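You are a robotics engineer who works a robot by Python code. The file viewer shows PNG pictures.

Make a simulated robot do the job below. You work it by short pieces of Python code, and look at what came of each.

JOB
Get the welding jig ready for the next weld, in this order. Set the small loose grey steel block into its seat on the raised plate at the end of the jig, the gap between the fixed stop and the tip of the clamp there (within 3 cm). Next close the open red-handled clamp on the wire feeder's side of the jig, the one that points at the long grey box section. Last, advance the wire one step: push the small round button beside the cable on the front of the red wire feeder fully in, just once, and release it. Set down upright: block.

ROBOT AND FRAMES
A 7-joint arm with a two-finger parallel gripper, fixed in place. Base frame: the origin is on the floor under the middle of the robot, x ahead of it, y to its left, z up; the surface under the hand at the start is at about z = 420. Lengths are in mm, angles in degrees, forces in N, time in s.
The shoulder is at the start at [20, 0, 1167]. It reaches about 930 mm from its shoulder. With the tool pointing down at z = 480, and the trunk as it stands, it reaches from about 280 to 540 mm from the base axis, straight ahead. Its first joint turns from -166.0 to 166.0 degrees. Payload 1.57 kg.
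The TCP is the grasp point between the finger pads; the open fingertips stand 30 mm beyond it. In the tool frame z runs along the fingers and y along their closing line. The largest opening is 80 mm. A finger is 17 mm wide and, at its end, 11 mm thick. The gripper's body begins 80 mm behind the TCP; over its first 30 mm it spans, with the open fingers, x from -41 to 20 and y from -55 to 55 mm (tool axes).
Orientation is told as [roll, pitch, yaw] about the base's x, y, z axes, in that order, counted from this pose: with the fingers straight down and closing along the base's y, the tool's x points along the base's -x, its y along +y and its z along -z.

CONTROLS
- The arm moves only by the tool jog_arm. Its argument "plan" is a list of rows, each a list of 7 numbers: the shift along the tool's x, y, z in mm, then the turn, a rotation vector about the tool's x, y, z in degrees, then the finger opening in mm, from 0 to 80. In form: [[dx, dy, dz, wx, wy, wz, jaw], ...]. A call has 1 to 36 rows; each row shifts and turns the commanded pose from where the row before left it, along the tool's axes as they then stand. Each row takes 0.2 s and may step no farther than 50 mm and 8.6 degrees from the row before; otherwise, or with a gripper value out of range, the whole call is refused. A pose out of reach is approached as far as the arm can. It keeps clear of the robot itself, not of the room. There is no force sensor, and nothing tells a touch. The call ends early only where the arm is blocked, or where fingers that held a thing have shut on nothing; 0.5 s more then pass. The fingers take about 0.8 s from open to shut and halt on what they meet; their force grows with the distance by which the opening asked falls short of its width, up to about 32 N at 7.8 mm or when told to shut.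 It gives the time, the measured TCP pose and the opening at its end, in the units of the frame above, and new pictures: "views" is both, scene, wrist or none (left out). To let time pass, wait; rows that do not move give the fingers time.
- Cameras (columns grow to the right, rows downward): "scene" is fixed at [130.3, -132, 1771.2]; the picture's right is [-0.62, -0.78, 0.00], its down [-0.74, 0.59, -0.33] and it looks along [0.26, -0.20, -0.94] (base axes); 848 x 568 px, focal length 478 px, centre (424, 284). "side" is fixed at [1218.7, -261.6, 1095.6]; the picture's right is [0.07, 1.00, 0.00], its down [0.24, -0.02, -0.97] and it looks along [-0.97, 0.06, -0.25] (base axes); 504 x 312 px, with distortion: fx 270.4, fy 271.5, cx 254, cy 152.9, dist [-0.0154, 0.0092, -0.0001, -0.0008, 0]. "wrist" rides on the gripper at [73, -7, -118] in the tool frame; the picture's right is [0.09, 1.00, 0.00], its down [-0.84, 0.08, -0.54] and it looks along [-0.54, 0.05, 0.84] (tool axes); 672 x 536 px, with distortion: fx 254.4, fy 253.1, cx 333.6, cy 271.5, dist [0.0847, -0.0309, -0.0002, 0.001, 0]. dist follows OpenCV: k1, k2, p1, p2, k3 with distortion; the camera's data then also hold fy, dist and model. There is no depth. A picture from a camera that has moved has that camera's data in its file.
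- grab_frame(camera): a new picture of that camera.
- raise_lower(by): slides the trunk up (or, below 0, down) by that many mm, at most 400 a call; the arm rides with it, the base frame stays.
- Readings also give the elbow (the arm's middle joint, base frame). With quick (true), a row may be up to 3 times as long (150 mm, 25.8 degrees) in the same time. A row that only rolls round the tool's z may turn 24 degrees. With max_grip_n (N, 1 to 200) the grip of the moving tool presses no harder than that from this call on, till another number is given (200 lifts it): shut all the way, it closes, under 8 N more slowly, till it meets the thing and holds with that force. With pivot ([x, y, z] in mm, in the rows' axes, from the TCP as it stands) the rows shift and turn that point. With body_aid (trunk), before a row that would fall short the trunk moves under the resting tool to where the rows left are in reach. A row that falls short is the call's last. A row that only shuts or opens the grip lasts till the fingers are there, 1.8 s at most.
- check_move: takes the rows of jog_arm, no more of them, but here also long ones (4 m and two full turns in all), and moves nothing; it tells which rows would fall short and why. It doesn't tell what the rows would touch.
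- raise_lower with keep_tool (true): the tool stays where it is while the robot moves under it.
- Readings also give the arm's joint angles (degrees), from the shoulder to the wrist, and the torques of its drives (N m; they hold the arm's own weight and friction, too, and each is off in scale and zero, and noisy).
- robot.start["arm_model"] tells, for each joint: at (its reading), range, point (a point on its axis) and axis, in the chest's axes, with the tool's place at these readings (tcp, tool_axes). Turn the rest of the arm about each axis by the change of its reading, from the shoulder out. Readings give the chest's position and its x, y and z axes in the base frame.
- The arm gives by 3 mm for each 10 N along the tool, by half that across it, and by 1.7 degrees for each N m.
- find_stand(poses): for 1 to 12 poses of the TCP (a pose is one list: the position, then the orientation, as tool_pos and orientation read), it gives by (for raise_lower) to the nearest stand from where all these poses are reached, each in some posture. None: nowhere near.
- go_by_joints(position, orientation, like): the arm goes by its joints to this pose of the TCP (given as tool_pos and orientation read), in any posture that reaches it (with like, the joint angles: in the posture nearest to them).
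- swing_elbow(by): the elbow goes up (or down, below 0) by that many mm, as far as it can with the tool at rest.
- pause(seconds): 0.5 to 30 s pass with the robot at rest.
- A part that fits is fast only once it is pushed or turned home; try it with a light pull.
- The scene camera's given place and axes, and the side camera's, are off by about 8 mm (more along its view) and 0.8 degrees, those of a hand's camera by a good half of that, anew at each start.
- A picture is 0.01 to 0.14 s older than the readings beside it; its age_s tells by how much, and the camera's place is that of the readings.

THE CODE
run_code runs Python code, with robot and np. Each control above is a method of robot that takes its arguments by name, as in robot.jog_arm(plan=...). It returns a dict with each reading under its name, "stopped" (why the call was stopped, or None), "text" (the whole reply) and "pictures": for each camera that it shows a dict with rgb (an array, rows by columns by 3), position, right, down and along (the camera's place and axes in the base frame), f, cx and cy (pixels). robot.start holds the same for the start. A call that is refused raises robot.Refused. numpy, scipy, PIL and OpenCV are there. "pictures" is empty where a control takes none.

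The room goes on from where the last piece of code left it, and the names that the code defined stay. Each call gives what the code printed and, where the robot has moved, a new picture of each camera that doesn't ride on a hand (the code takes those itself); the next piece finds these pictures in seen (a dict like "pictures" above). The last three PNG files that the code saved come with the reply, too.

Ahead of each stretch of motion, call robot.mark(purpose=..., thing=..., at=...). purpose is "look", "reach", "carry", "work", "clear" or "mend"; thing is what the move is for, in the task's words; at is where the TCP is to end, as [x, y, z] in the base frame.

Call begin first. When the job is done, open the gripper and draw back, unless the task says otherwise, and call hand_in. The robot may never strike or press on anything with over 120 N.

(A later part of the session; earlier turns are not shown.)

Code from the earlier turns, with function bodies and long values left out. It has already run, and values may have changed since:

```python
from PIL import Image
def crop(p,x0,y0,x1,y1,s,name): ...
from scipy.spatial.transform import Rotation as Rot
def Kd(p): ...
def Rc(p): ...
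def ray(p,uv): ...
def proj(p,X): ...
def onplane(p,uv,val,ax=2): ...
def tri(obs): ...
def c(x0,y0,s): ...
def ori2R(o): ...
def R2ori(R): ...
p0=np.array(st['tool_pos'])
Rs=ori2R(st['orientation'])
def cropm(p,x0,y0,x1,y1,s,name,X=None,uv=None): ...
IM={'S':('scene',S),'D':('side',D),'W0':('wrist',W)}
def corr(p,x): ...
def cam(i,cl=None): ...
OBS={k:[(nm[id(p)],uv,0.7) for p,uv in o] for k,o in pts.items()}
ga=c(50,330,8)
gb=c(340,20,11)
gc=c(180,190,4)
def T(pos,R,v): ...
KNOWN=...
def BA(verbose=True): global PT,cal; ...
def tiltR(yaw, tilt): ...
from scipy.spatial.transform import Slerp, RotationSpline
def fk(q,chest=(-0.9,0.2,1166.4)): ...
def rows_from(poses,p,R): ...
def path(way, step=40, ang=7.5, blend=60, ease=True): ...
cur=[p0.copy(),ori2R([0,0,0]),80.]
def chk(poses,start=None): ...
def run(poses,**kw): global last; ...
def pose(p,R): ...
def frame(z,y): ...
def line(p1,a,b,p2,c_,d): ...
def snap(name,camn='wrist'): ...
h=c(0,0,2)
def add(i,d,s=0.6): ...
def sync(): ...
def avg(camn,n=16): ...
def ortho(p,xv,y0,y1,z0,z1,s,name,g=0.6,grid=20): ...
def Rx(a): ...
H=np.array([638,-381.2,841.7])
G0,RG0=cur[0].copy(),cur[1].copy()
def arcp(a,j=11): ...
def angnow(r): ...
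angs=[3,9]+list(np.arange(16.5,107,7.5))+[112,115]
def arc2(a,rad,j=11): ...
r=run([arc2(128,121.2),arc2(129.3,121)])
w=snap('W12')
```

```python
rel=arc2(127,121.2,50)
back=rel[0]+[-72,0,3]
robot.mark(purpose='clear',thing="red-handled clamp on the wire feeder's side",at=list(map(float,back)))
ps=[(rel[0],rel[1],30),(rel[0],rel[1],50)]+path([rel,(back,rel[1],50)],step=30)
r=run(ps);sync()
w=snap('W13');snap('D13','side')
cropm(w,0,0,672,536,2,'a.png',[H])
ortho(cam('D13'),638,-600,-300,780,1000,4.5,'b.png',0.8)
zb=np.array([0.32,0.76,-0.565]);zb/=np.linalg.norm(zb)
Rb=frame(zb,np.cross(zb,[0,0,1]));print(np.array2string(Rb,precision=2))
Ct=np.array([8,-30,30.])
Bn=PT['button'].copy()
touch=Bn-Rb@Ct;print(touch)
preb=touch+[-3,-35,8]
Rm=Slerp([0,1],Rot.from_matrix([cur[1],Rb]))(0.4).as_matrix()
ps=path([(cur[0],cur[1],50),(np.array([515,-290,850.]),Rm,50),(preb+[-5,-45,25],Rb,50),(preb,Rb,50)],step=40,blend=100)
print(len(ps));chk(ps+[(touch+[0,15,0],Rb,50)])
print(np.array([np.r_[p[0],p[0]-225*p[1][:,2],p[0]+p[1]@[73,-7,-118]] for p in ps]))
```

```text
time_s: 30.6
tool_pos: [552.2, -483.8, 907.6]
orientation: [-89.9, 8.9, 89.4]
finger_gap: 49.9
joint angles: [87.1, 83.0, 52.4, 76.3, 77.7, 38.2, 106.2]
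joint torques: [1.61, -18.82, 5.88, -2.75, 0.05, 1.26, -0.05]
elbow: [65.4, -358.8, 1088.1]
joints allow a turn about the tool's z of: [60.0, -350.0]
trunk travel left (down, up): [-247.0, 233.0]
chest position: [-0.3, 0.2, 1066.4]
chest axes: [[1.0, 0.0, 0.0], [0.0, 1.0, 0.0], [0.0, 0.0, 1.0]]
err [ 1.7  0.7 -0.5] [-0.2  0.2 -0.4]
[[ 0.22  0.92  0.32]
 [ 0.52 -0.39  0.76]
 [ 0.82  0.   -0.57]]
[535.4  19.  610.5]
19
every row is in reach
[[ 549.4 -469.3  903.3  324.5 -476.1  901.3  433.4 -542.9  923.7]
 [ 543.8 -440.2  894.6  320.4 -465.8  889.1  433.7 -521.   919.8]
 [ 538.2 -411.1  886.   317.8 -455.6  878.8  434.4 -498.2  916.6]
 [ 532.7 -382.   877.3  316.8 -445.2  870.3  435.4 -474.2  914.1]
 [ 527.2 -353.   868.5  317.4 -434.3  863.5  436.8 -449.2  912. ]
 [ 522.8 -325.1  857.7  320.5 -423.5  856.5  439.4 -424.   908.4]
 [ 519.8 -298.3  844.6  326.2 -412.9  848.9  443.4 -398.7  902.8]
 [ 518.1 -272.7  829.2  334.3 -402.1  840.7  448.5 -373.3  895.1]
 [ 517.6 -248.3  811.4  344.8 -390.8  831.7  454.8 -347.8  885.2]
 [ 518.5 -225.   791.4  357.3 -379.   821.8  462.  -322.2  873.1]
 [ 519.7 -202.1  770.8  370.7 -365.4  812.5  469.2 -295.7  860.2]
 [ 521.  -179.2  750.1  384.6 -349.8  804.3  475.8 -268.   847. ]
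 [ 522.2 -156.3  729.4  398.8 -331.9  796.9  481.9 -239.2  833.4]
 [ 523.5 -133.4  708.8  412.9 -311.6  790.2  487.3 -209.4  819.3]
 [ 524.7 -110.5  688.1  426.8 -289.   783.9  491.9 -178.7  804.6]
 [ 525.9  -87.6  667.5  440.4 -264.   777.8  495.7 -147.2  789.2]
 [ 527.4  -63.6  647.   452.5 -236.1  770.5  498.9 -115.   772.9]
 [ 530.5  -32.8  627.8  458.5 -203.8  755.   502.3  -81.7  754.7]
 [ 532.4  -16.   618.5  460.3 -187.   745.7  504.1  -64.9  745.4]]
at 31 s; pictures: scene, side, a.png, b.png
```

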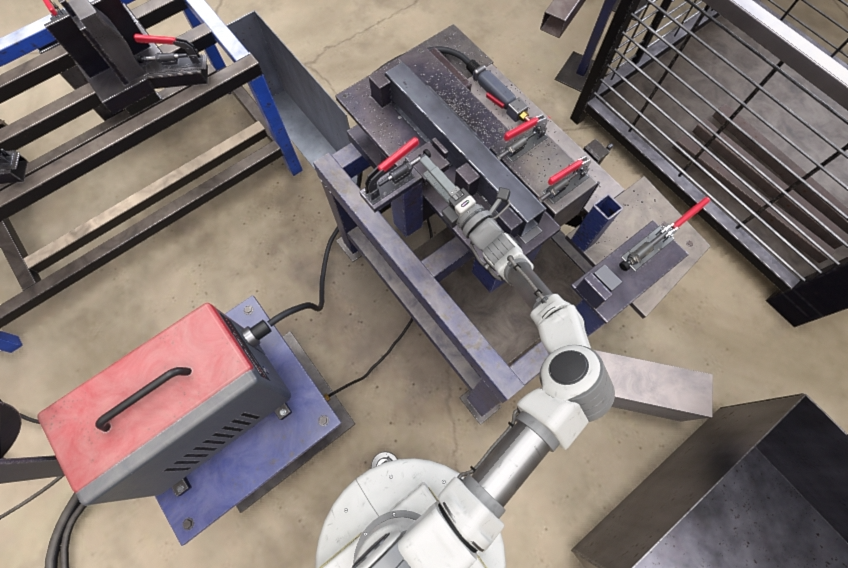

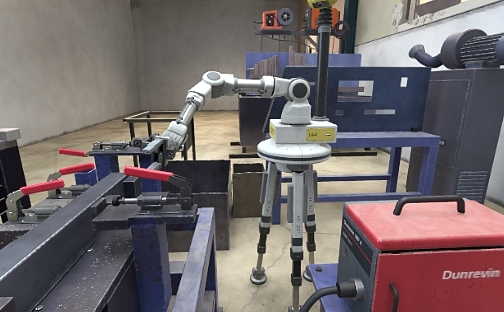

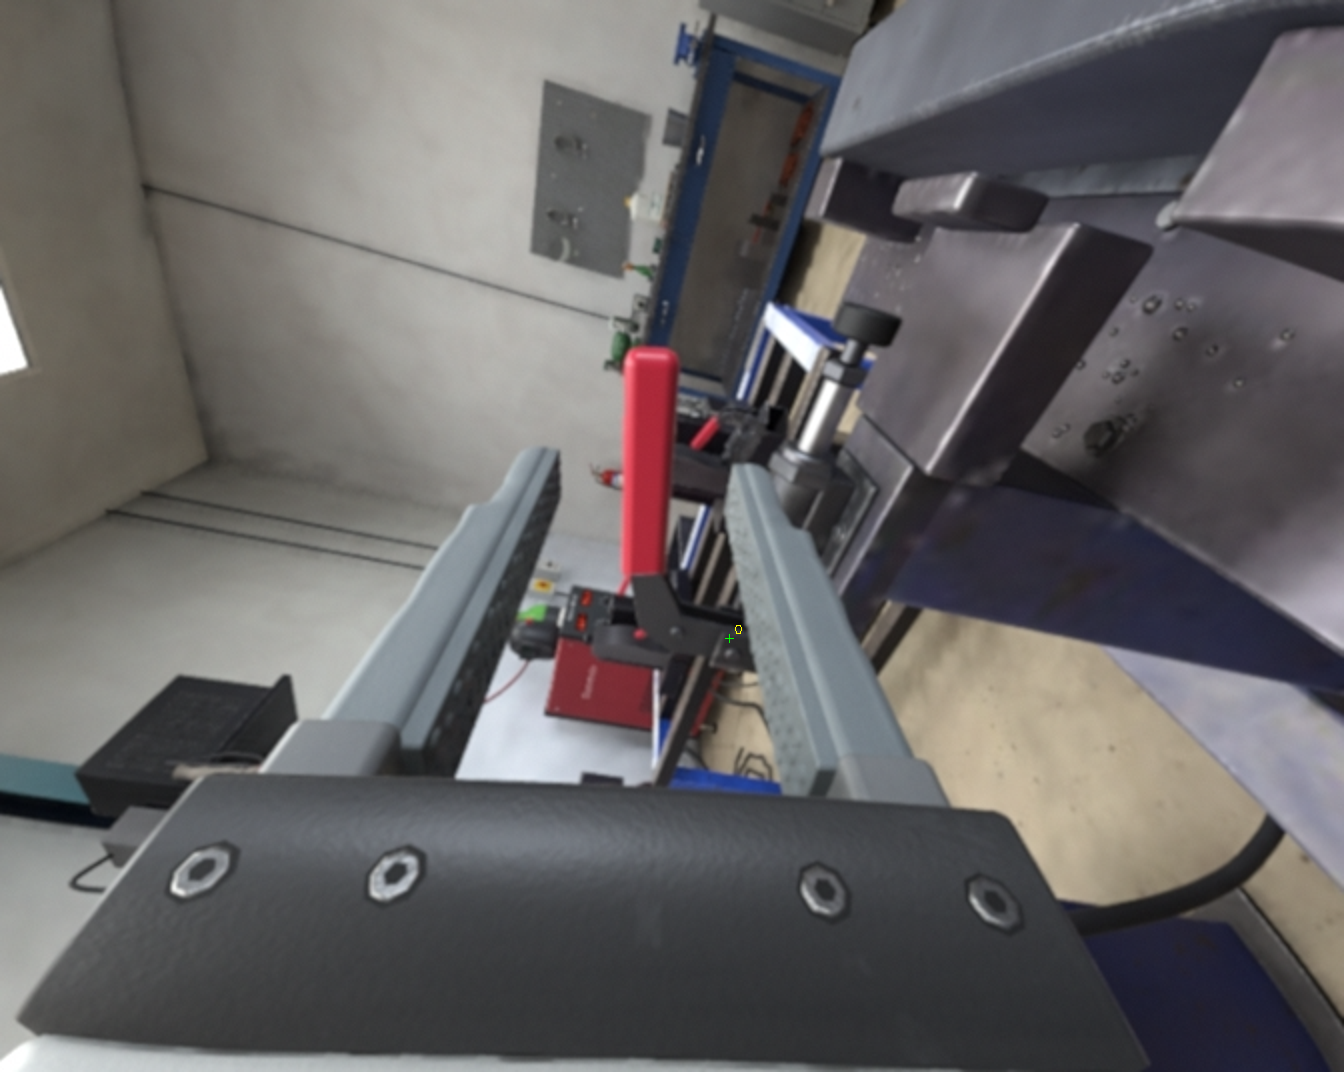

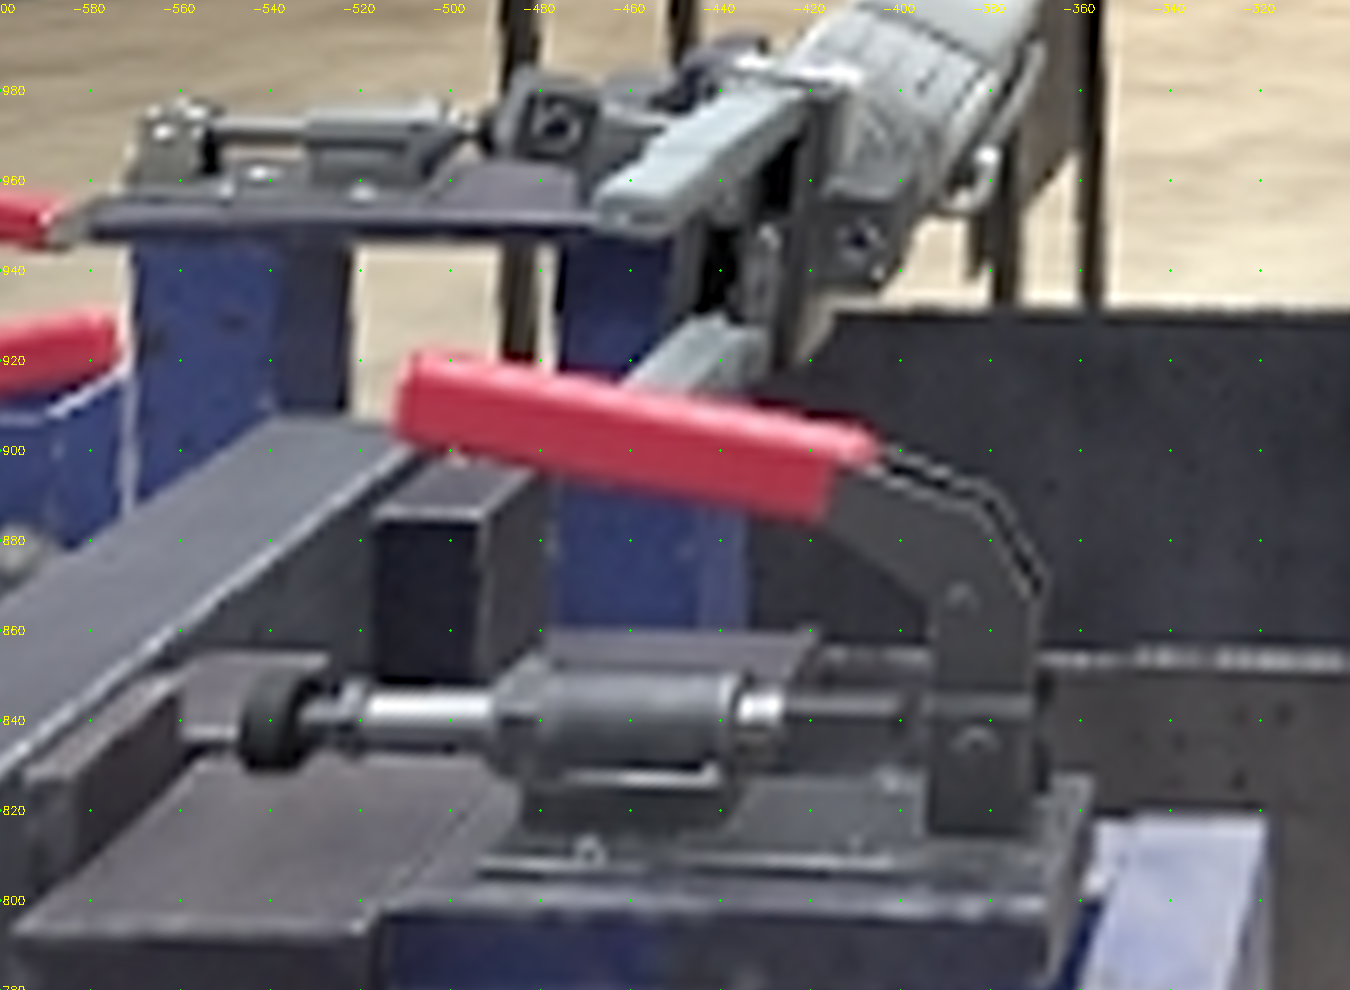

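```python
ps=path([(cur[0],cur[1],50),(np.array([515,-280,880.]),Rm,50),(preb+[-5,-45,25],Rb,50),(preb,Rb,50)],step=40,blend=100)
robot.mark(purpose='reach',thing='small round button on the wire feeder',at=list(map(float,touch)))
r=run(ps)
IM['W14']=('wrist',avg('wrist',8));w=cam('W14');snap('D14','side');snap('S14','scene')
p14,R14=np.array(r['tool_pos']),ori2R(r['orientation'])
ft=np.array([[sx*8.5,-y,30] for y in (25,36) for sx in (-1,1)])
cropm(w,0,0,672,536,2,'a.png',[Bn])
cropm(w,220,160,330,270,10,'b.png',[Bn]+list(p14+ft@R14.T))
cropm(cam('D14'),290,200,380,300,10,'c.png',[Bn]+list(p14+ft@R14.T))
```

```text
time_s: 34.8
tool_pos: [530.7, -15.7, 618.9]
orientation: [0.5, 55.7, -112.1]
finger_gap: 49.9
joint angles: [51.6, 94.8, 38.5, 81.3, 21.7, 31.5, 45.3]
joint torques: [1.42, -16.66, 4.73, -0.98, 0.29, 0.62, -0.1]
elbow: [259.0, -267.5, 1012.8]
joints allow a turn about the tool's z of: [150.0, -260.0]
trunk travel left (down, up): [-247.0, 233.0]
chest position: [0.0, 0.2, 1066.9]
chest axes: [[1.0, 0.0, 0.0], [0.0, 1.0, 0.0], [0.0, 0.0, 1.0]]
err [-1.7  0.3  0.4] [ 0.  -0.3  0.3]
at 35 s; pictures: scene, side, a.png, b.png, c.png
```

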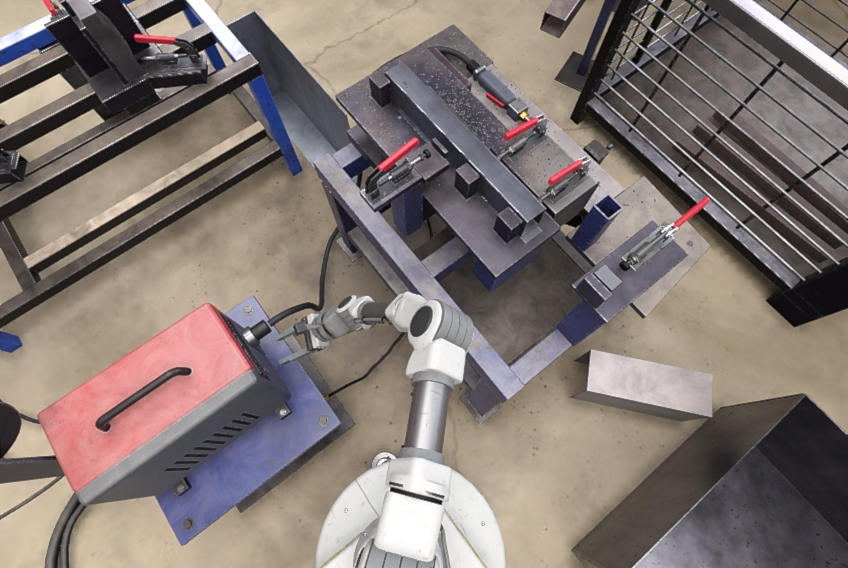

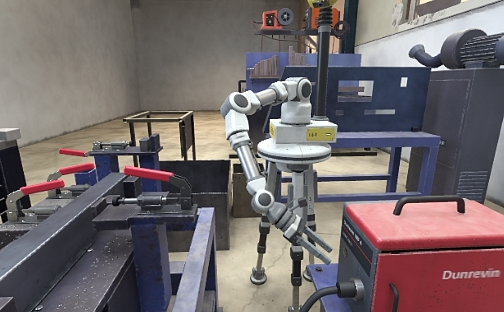

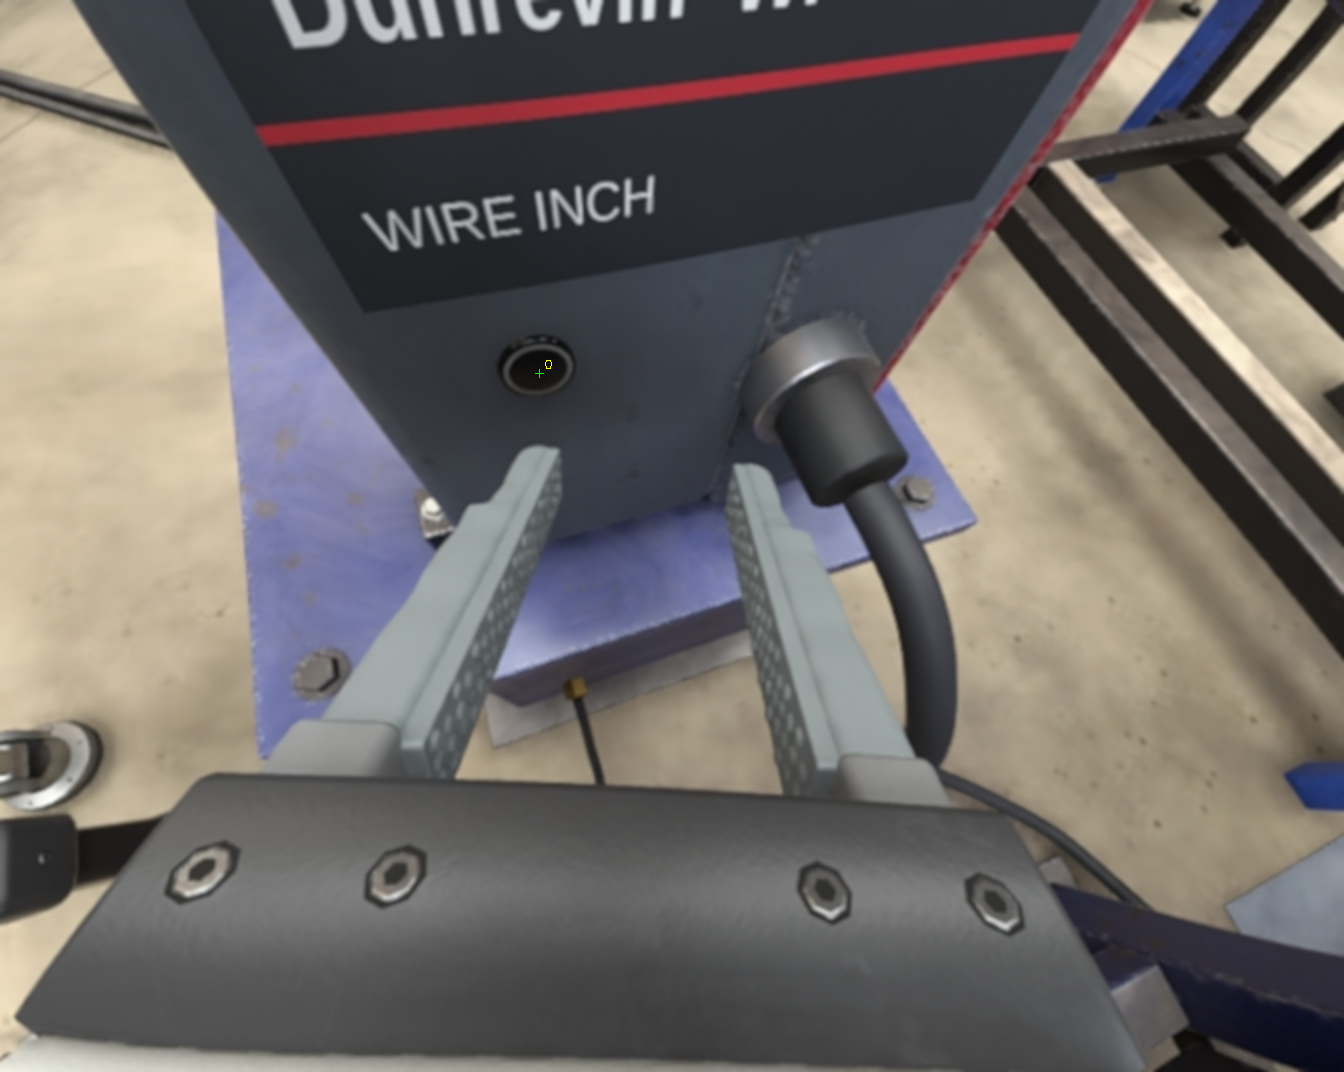

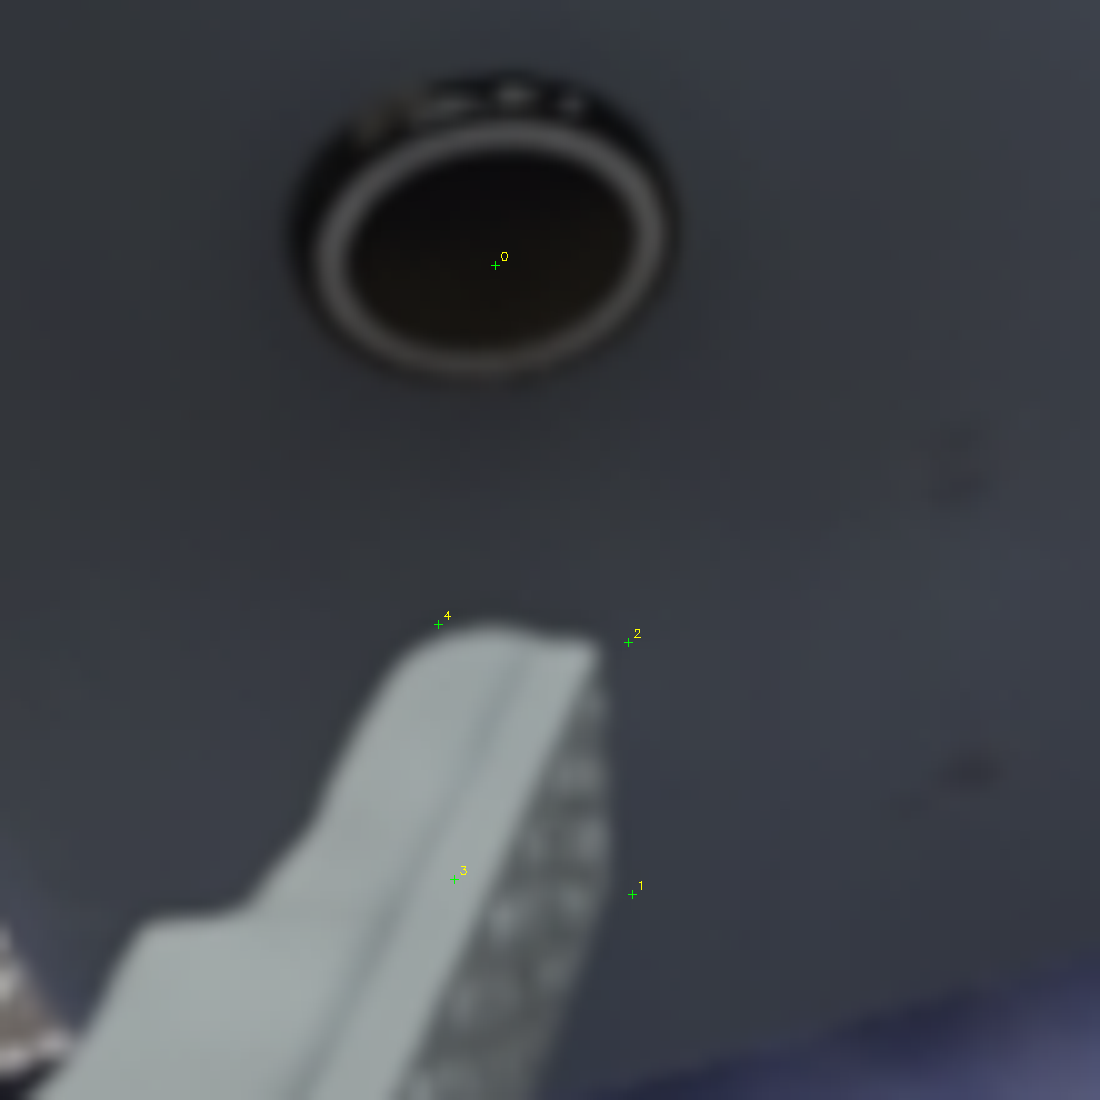

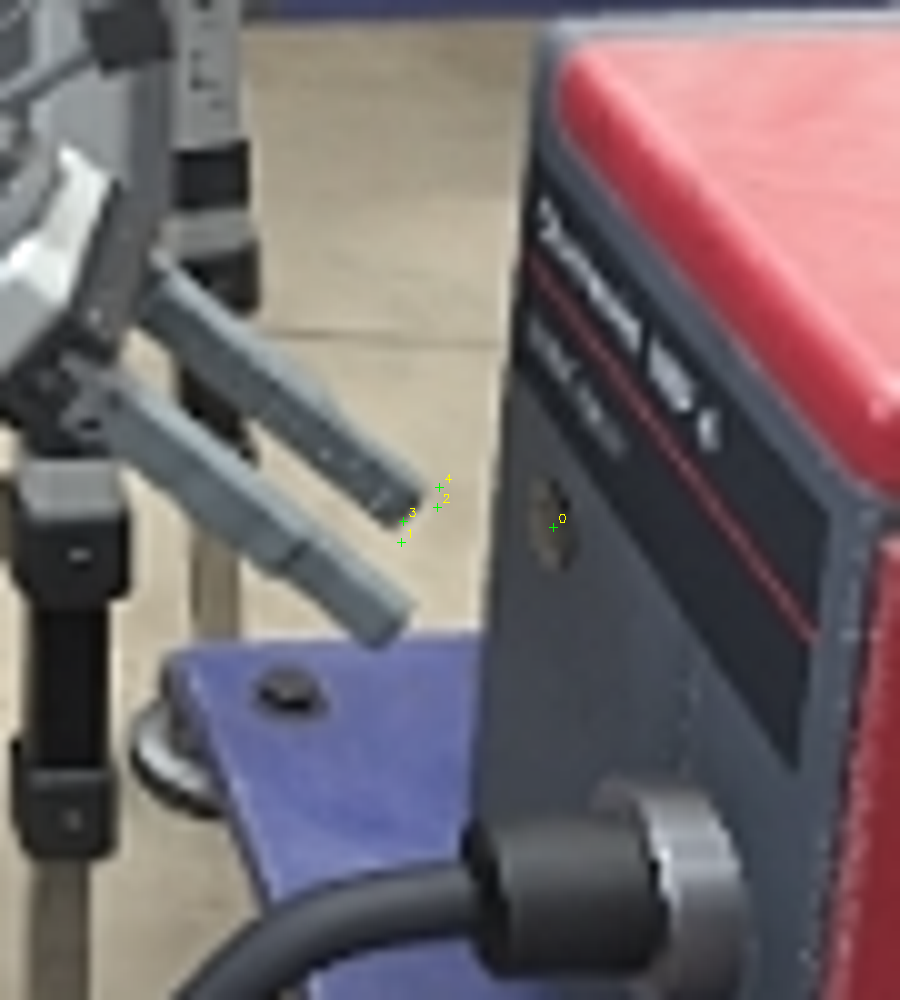

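```python
b14=c(220,160,10);d14=c(290,200,10)
add('W14',{'button':b14(491,250)},0.3)
add('W14',{'bolt':h(317,673),'bolt2':h(918,490),'far corner':h(976,519),'floorplate1':h(493,746),'label':h(365,312)},0.7)
add('W2',{'label':h(524,733)},0.7)
OBS['button']=[(i,uv,0.3 if i[0]=='W' else 1.2) for i,uv,s in OBS['button']]
KN0=list(KNOWN)
for L in (30,27,25):
    KNOWN=[('S',ga(517,673),T(p0,Rs,[0,40,L]),1.5),('S',ga(975,358),T(p0,Rs,[0,-50,L-1]),2.0),
    ('D',gb(250,777),T(p0,Rs,[0,-45.5,L]),0.7),('D',gb(584,778),T(p0,Rs,[0,45.5,L]),0.7),
    ('D14',d14(410,514),T(p14,R14,[0,-25,L]),0.7),('D14',d14(396,630),T(p14,R14,[0,30,L]),0.7),
    ('W0',gc(296,178),T(p0,Rs,[0,-40,L]),2.5),('W0',gc(836,225),T(p0,Rs,[0,40,L]),2.5)]
    BA(False);w=cam('W14')
    o,v=ray(w,b14(600,645));o=R14.T@(o-p14);v=R14.T@v
    o2,v2=ray(w,h(733,464));v2=R14.T@v2
    print(L,'button',PT['button'],'left inner',o+v*(L-o[2])/v[2],'right inner',o+v2*(L-o[2])/v2[2])
    v3=R14.T@ray(w,b14(505,625))[1];tip=o+v3*(L-o[2])/v3[2];print('tip',tip,'to go',PT['button']-(p14+R14@tip))
    print([onplane(w,b14(*uv),PT['button'][1],1) for uv in [(347,270),(634,235),(505,150),(478,350),(315,272),(665,232)]])
```

```text
cost 42.88565124947507
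[[  2.33   7.96 -13.33  -0.73   0.32   0.63]
 [  1.51   2.73  -1.84  -0.06   0.4   -0.06]
 [  6.91   1.2    7.01   0.    -0.11   0.1 ]]
30 button [518.8  57.5 600.7] left inner [  7.4 -26.8  30. ] right inner [ 7.6 25.1 30. ]
tip [  8.1 -32.3  30. ] to go [ 6.7 33.8 -7.8]
[array([509.5,  57.5, 601.5]), array([528.3,  57.5, 599.5]), array([521. ,  57.5, 609.1]), array([516.4,  57.5, 591.5]), array([507.5,  57.5, 601.9]), array([530.4,  57.5, 599.2])]
cost 40.79977507397742
[[  0.94   7.66 -13.75  -0.73   0.25   0.6 ]
 [ -0.13   1.61  -1.46  -0.08   0.31  -0.06]
 [  6.88   1.53   6.04   0.01  -0.08   0.09]]
27 button [518.4  56.7 601.8] left inner [  8.5 -26.6  27. ] right inner [ 8.7 24.6 27. ]
tip [  9.2 -32.   27. ] to go [ 6.7 34.8 -9.3]
[array([509.1,  56.7, 602.6]), array([527.9,  56.7, 600.5]), array([520.6,  56.7, 610.1]), array([516. ,  56.7, 592.6]), array([507.1,  56.7, 602.9]), array([530. ,  56.7, 600.2])]
cost 42.95956465034747
[[  0.11   7.48 -13.94  -0.72   0.2    0.57]
 [ -1.34   0.94  -1.22  -0.09   0.25  -0.05]
 [  6.87   1.75   5.37   0.01  -0.06   0.08]]
25 button [518.1  56.2 602.5] left inner [  9.3 -26.4  25. ] right inner [ 9.4 24.3 25. ]
tip [  9.9 -31.8  25. ] to go [  6.7  35.5 -10.3]
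[array([508.8,  56.2, 603.2]), array([527.6,  56.2, 601.2]), array([520.3,  56.2, 610.8]), array([515.8,  56.2, 593.3]), array([506.9,  56.2, 603.6]), array([529.7,  56.2, 600.9])]
at 35 s; pictures: none, as the robot has not moved
```

```python
L=27
KNOWN=[('S',ga(517,673),T(p0,Rs,[0,40,L]),1.5),('S',ga(975,358),T(p0,Rs,[0,-50,L-1]),2.0),
    ('D',gb(250,777),T(p0,Rs,[0,-45.5,L]),0.7),('D',gb(584,778),T(p0,Rs,[0,45.5,L]),0.7),
    ('D14',d14(410,514),T(p14,R14,[0,-25,L]),0.7),('D14',d14(396,630),T(p14,R14,[0,30,L]),0.7),
    ('W0',gc(296,178),T(p0,Rs,[0,-40,L]),2.5),('W0',gc(836,225),T(p0,Rs,[0,40,L]),2.5)]
BA(False)
tip=np.array([9.2,-32,27.])
sync()
d=np.array([6.7,26.5,-8.2])
r=run([(cur[0]+d*np.array(t),cur[1],50) for t in ([.4,.3,.4],[.9,.75,.9],[1,1,1])])
IM['W15']=('wrist',avg('wrist',8));w=cam('W15');IM['D15']=('side',avg('side',8));IM['S15']=('scene',avg('scene',8))
p15,R15=np.array(r['tool_pos']),ori2R(r['orientation']);r15=r
tp=p15+R15@tip;print('to go',PT['button']-tp)
X=[PT['button'],tp,tp+[0,PT['button'][1]-tp[1],0]]
cropm(w,220,160,330,270,10,'a.png',X)
cropm(cam('D15'),315,225,365,275,18,'b.png',X)
cropm(cam('S15'),245,335,305,390,16,'c.png',X)
```

```text
cost 40.79977507426005
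[[  0.94   7.66 -13.75  -0.73   0.25   0.6 ]
 [ -0.13   1.61  -1.46  -0.08   0.31  -0.06]
 [  6.88   1.53   6.04   0.01  -0.08   0.09]]
time_s: 35.8
tool_pos: [537.4, 10.2, 611.8]
orientation: [0.5, 55.6, -112.2]
finger_gap: 49.9
joint angles: [49.3, 96.3, 39.6, 81.2, 22.6, 28.8, 45.1]
joint torques: [1.49, -16.4, 5.1, -0.86, 0.17, 0.71, -0.12]
elbow: [268.2, -256.6, 1001.4]
joints allow a turn about the tool's z of: [150.0, -270.0]
trunk travel left (down, up): [-247.0, 233.0]
chest position: [0.0, 0.2, 1066.9]
chest axes: [[1.0, 0.0, 0.0], [0.0, 1.0, 0.0], [0.0, 0.0, 1.0]]
err [-0.  -0.6  1.1] [-0.1  0.  -0.1]
to go [-0.1  8.9 -2.2]
at 36 s; pictures: scene, side, a.png, b.png, c.png
```

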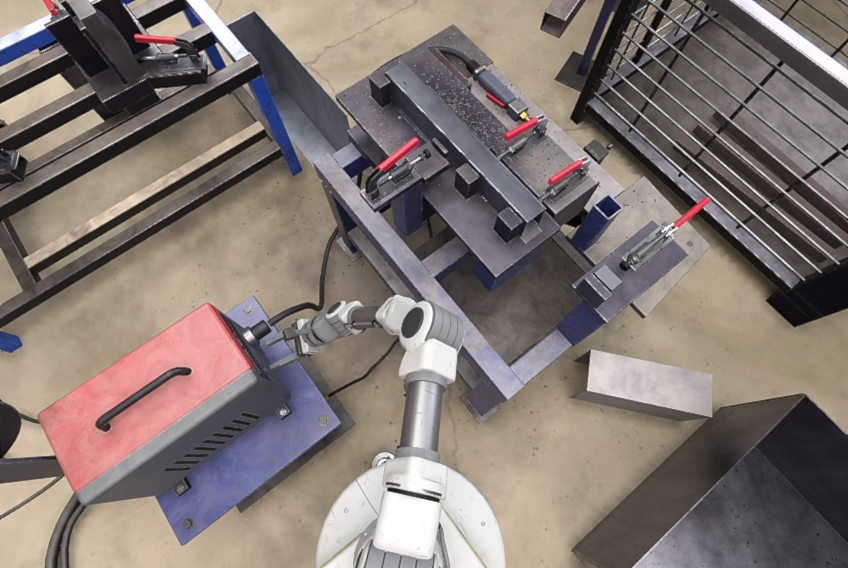

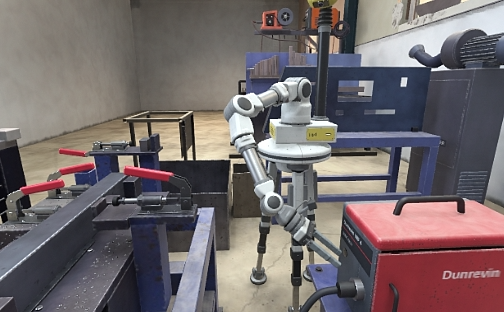

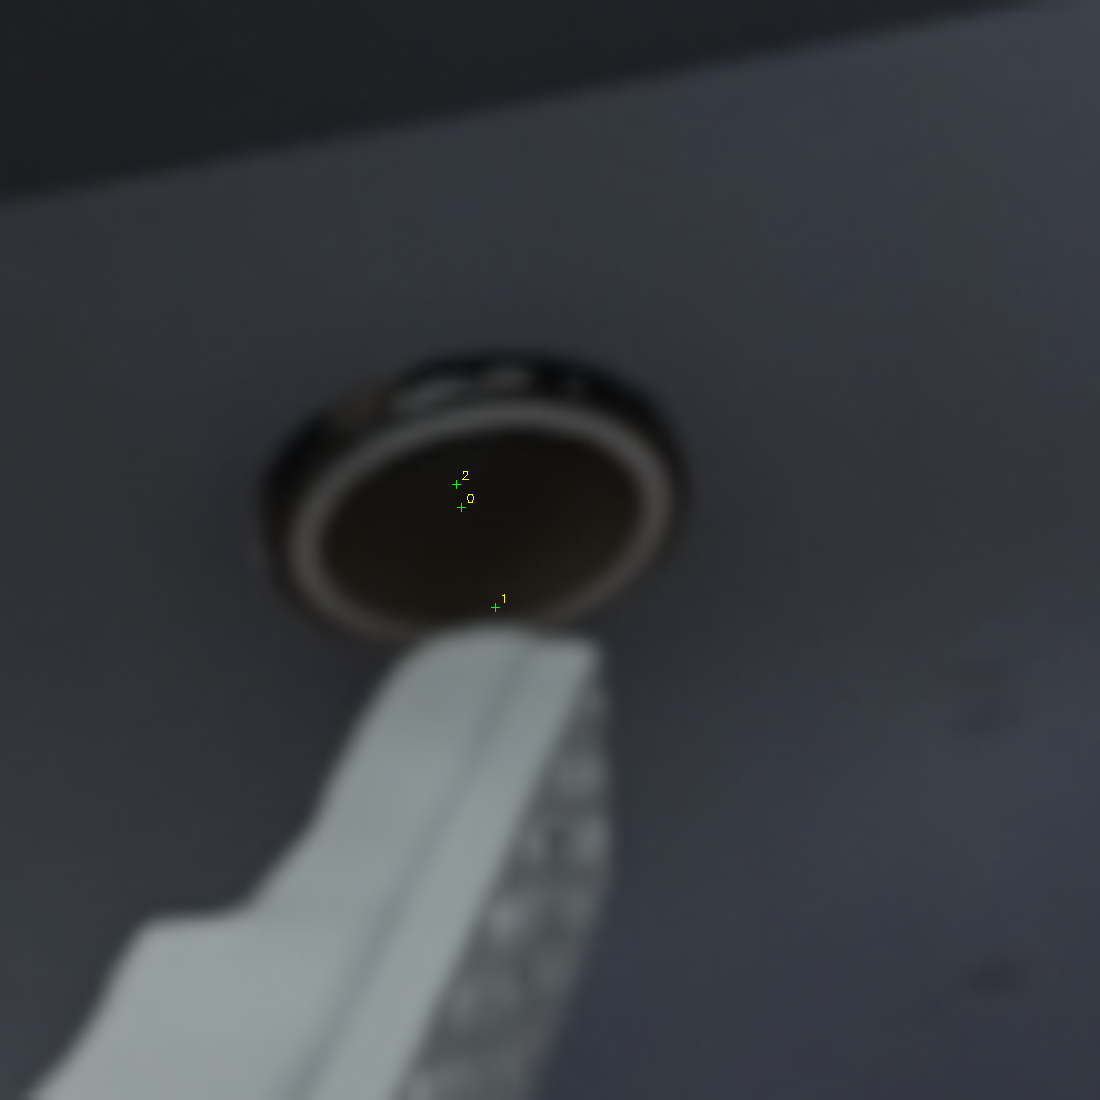

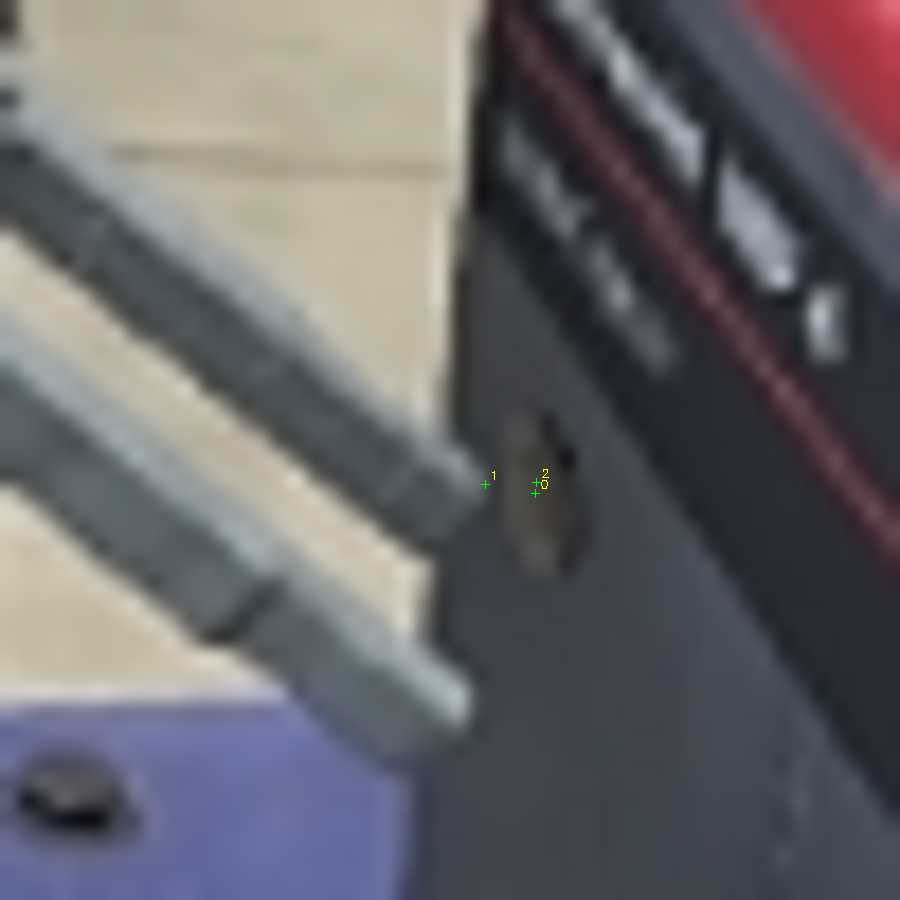

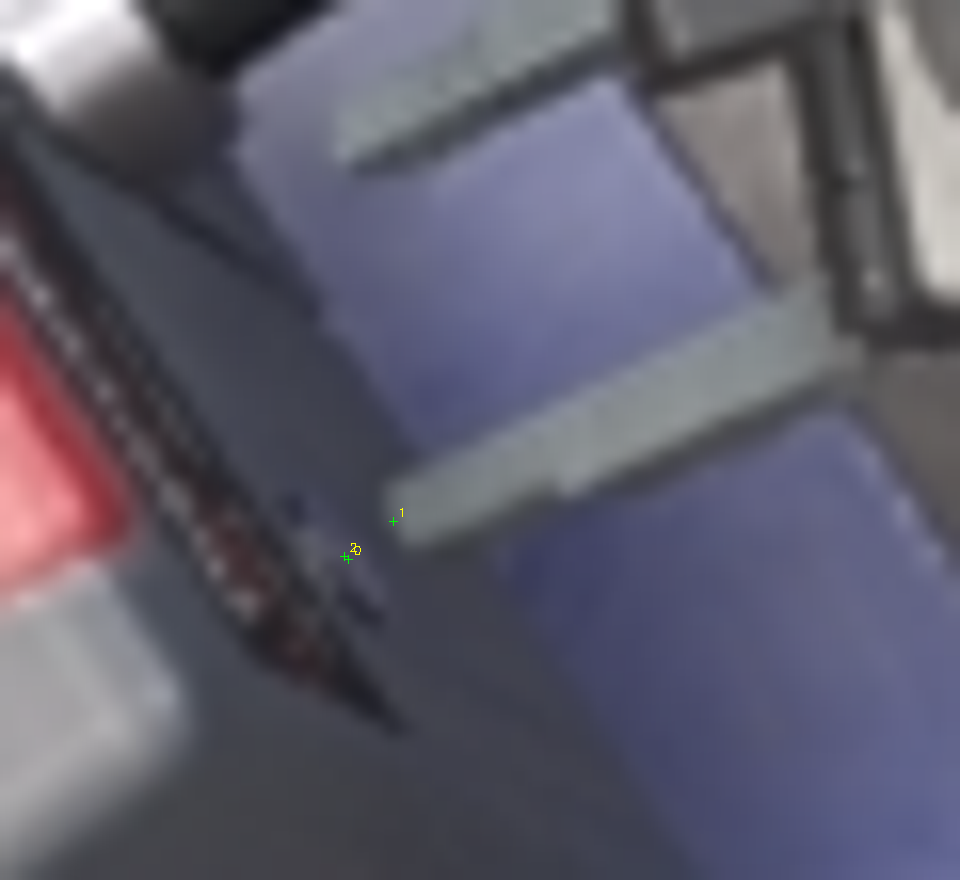

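```python
sync()
P0=cur[0].copy()
robot.mark(purpose='work',thing='push the small round button on the wire feeder fully in',at=list(map(float,P0+[0.3,16.5,-0.8])))
r=run([(P0+np.array(t),cur[1],50) for t in ([.2,5,-.6],[.3,9.5,-.8],[.3,13.5,-.8],[.3,16.5,-.8])])
print('moved',np.array(r['tool_pos'])-P0,'dtorque',np.array(r['joint torques'])-r15['joint torques'])
IM['W16']=('wrist',avg('wrist',3));w=cam('W16')
im=np.array(Image.fromarray(w['rgb']).crop((220,170,330,270)).resize((1100,1000),Image.BICUBIC))
Image.fromarray((255*(im/255.)**0.6).astype(np.uint8)).save('a.png')
crop(w,0,0,672,536,2,'b.png')
```

```text
time_s: 36.7
tool_pos: [536.7, 19.6, 612.7]
orientation: [0.7, 55.3, -111.9]
finger_gap: 49.7
joint angles: [48.6, 96.2, 39.8, 82.0, 22.9, 27.4, 45.1]
joint torques: [-5.24, -12.8, 8.59, 3.31, 0.76, 1.72, 0.18]
elbow: [272.6, -252.8, 1004.7]
joints allow a turn about the tool's z of: [150.0, -270.0]
trunk travel left (down, up): [-247.0, 233.0]
chest position: [-0.2, -0.1, 1067.0]
chest axes: [[1.0, -0.0001, 0.0002], [0.0001, 1.0, 0.0004], [-0.0002, -0.0004, 1.0]]
err [-1.  -7.1  1.7] [-0.3  0.   0.1]
moved [-0.7  9.4  0.9] dtorque [-6.7  3.6  3.5  4.2  0.6  1.   0.3]
at 37 s; pictures: scene, side, a.png, b.png
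```

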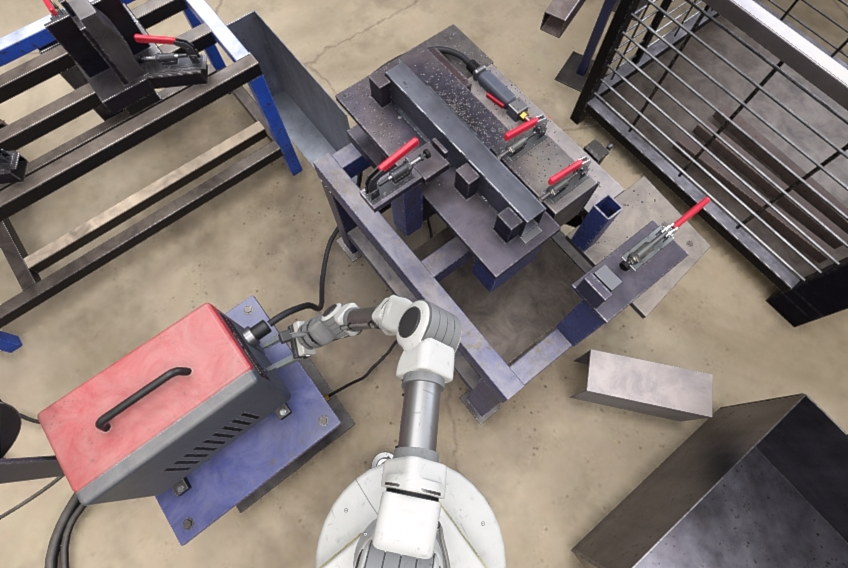

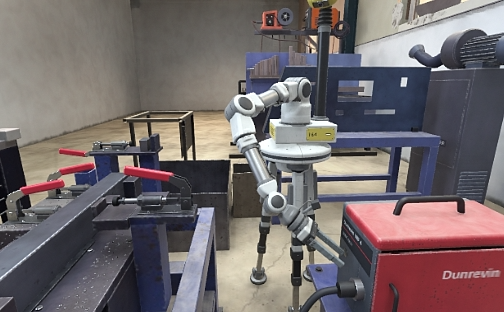

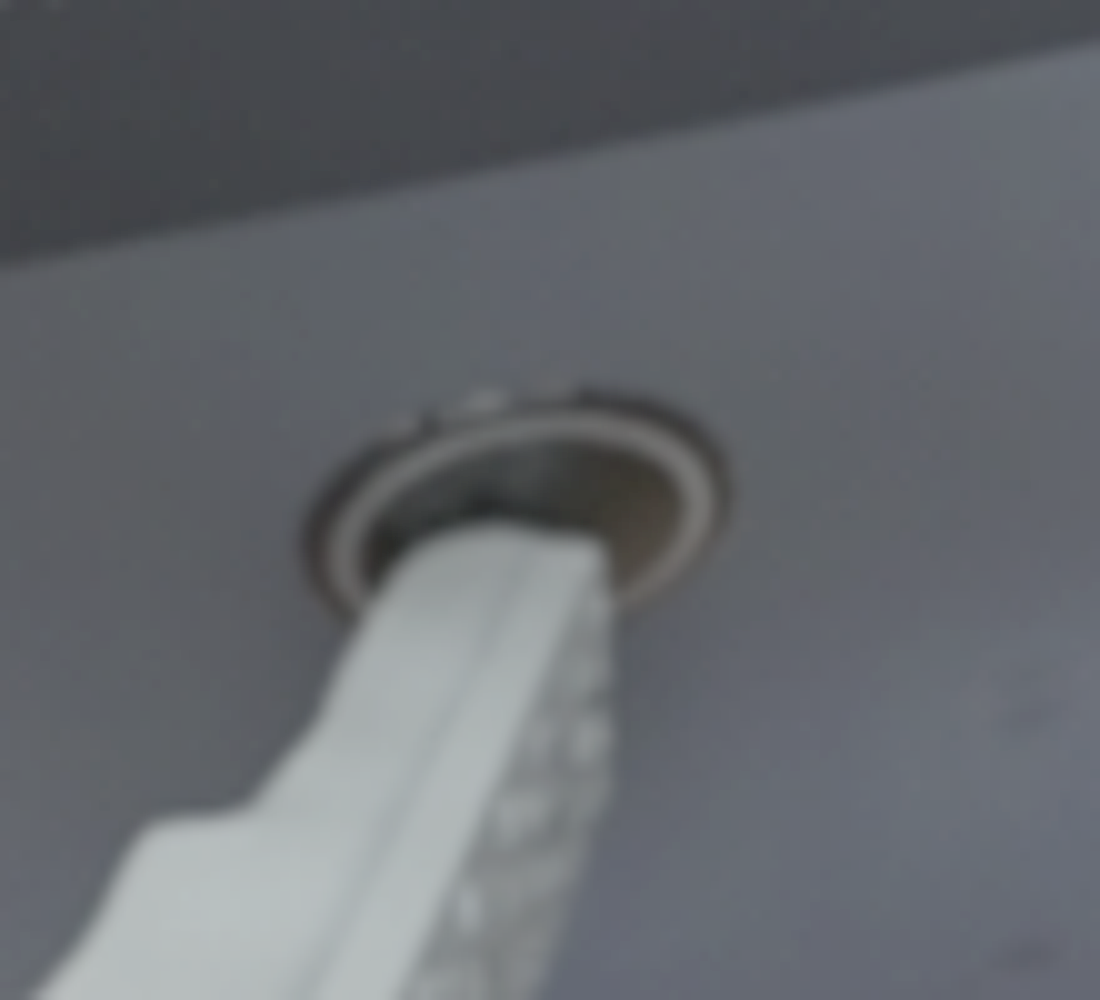

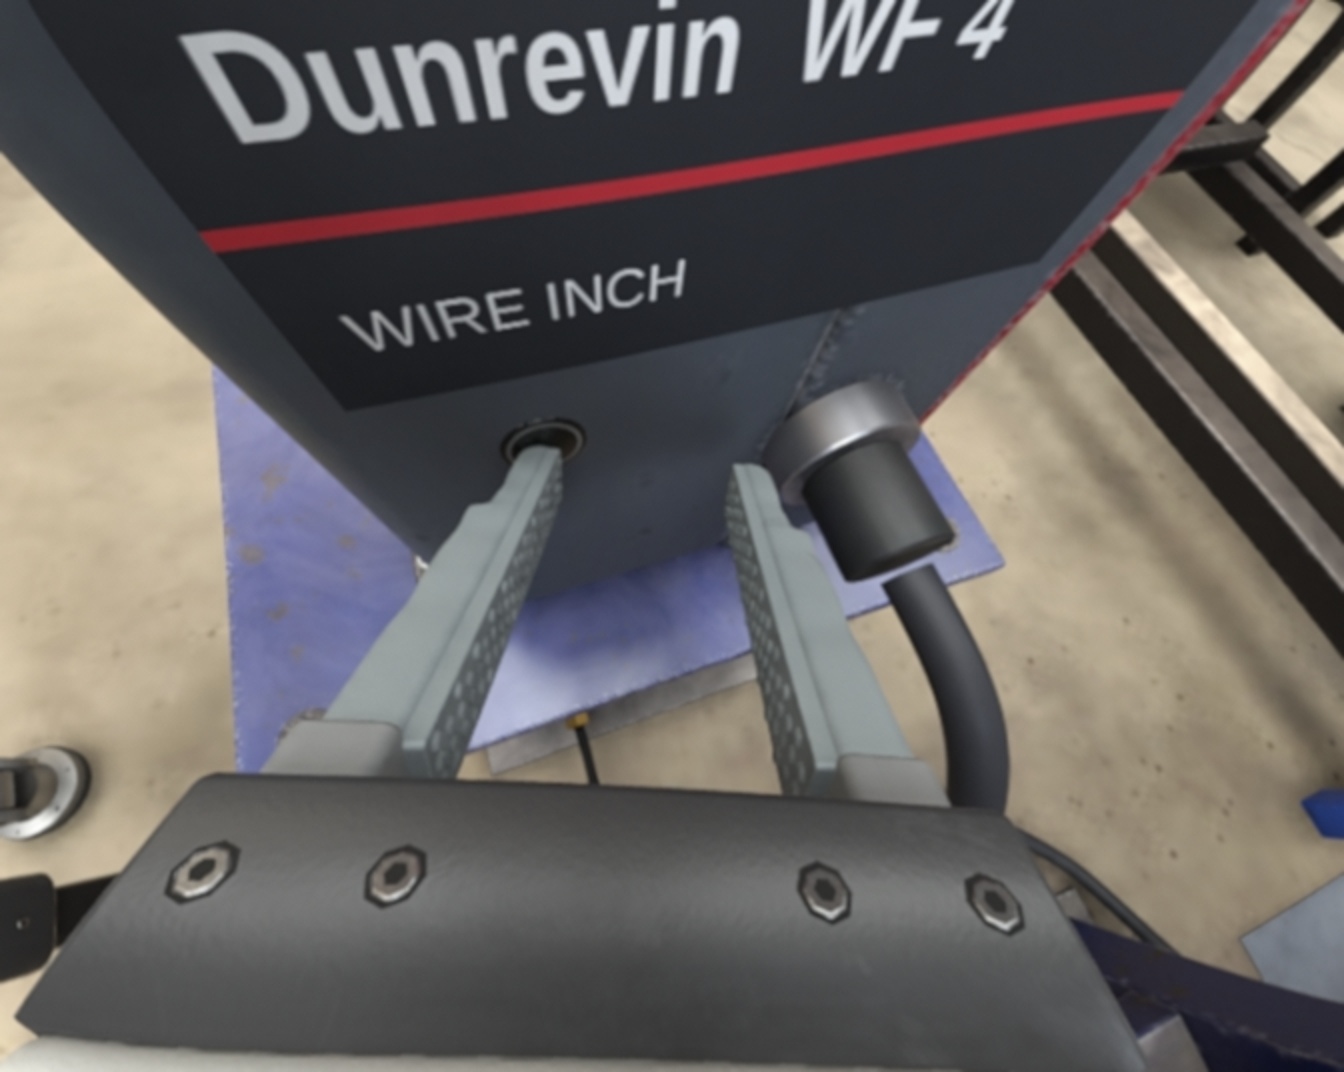

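```python
r16=r
r=run([(P0+np.array(t),cur[1],50) for t in ([.5,19,-1.2],[.7,21,-1.6])])
print('moved',np.array(r['tool_pos'])-P0,'dtorque',np.array(r['joint torques'])-r15['joint torques'])
IM['W17']=('wrist',avg('wrist',3))
ims=[]
for k in ('W15','W16','W17'):
    im=np.array(Image.fromarray(IM[k][1]['rgb']).crop((235,180,305,235)).resize((560,440),Image.BICUBIC));ims.append((255*(im/255.)**0.6).astype(np.uint8))
Image.fromarray(np.hstack(ims)).save('a.png')
```

```text
time_s: 39.6
tool_pos: [536.8, 19.9, 612.9]
orientation: [0.8, 55.0, -111.3]
finger_gap: 49.3
joint angles: [48.3, 96.0, 39.7, 81.9, 22.8, 27.5, 45.2]
joint torques: [-9.65, -9.63, 10.61, 5.68, 1.06, 2.37, 0.26]
elbow: [271.1, -250.4, 1005.1]
joints allow a turn about the tool's z of: [150.0, -270.0]
trunk travel left (down, up): [-247.0, 233.0]
chest position: [-0.8, -0.5, 1067.6]
chest axes: [[1.0, 0.0, 0.0004], [0.0, 1.0, 0.0007], [-0.0004, -0.0007, 1.0]]
err [ -1.3 -11.3   2.7] [-0.6  0.1  0.7]
moved [-0.6  9.7  1.1] dtorque [-11.1   6.8   5.5   6.5   0.9   1.7   0.4]
at 40 s; pictures: scene, side, a.png
```

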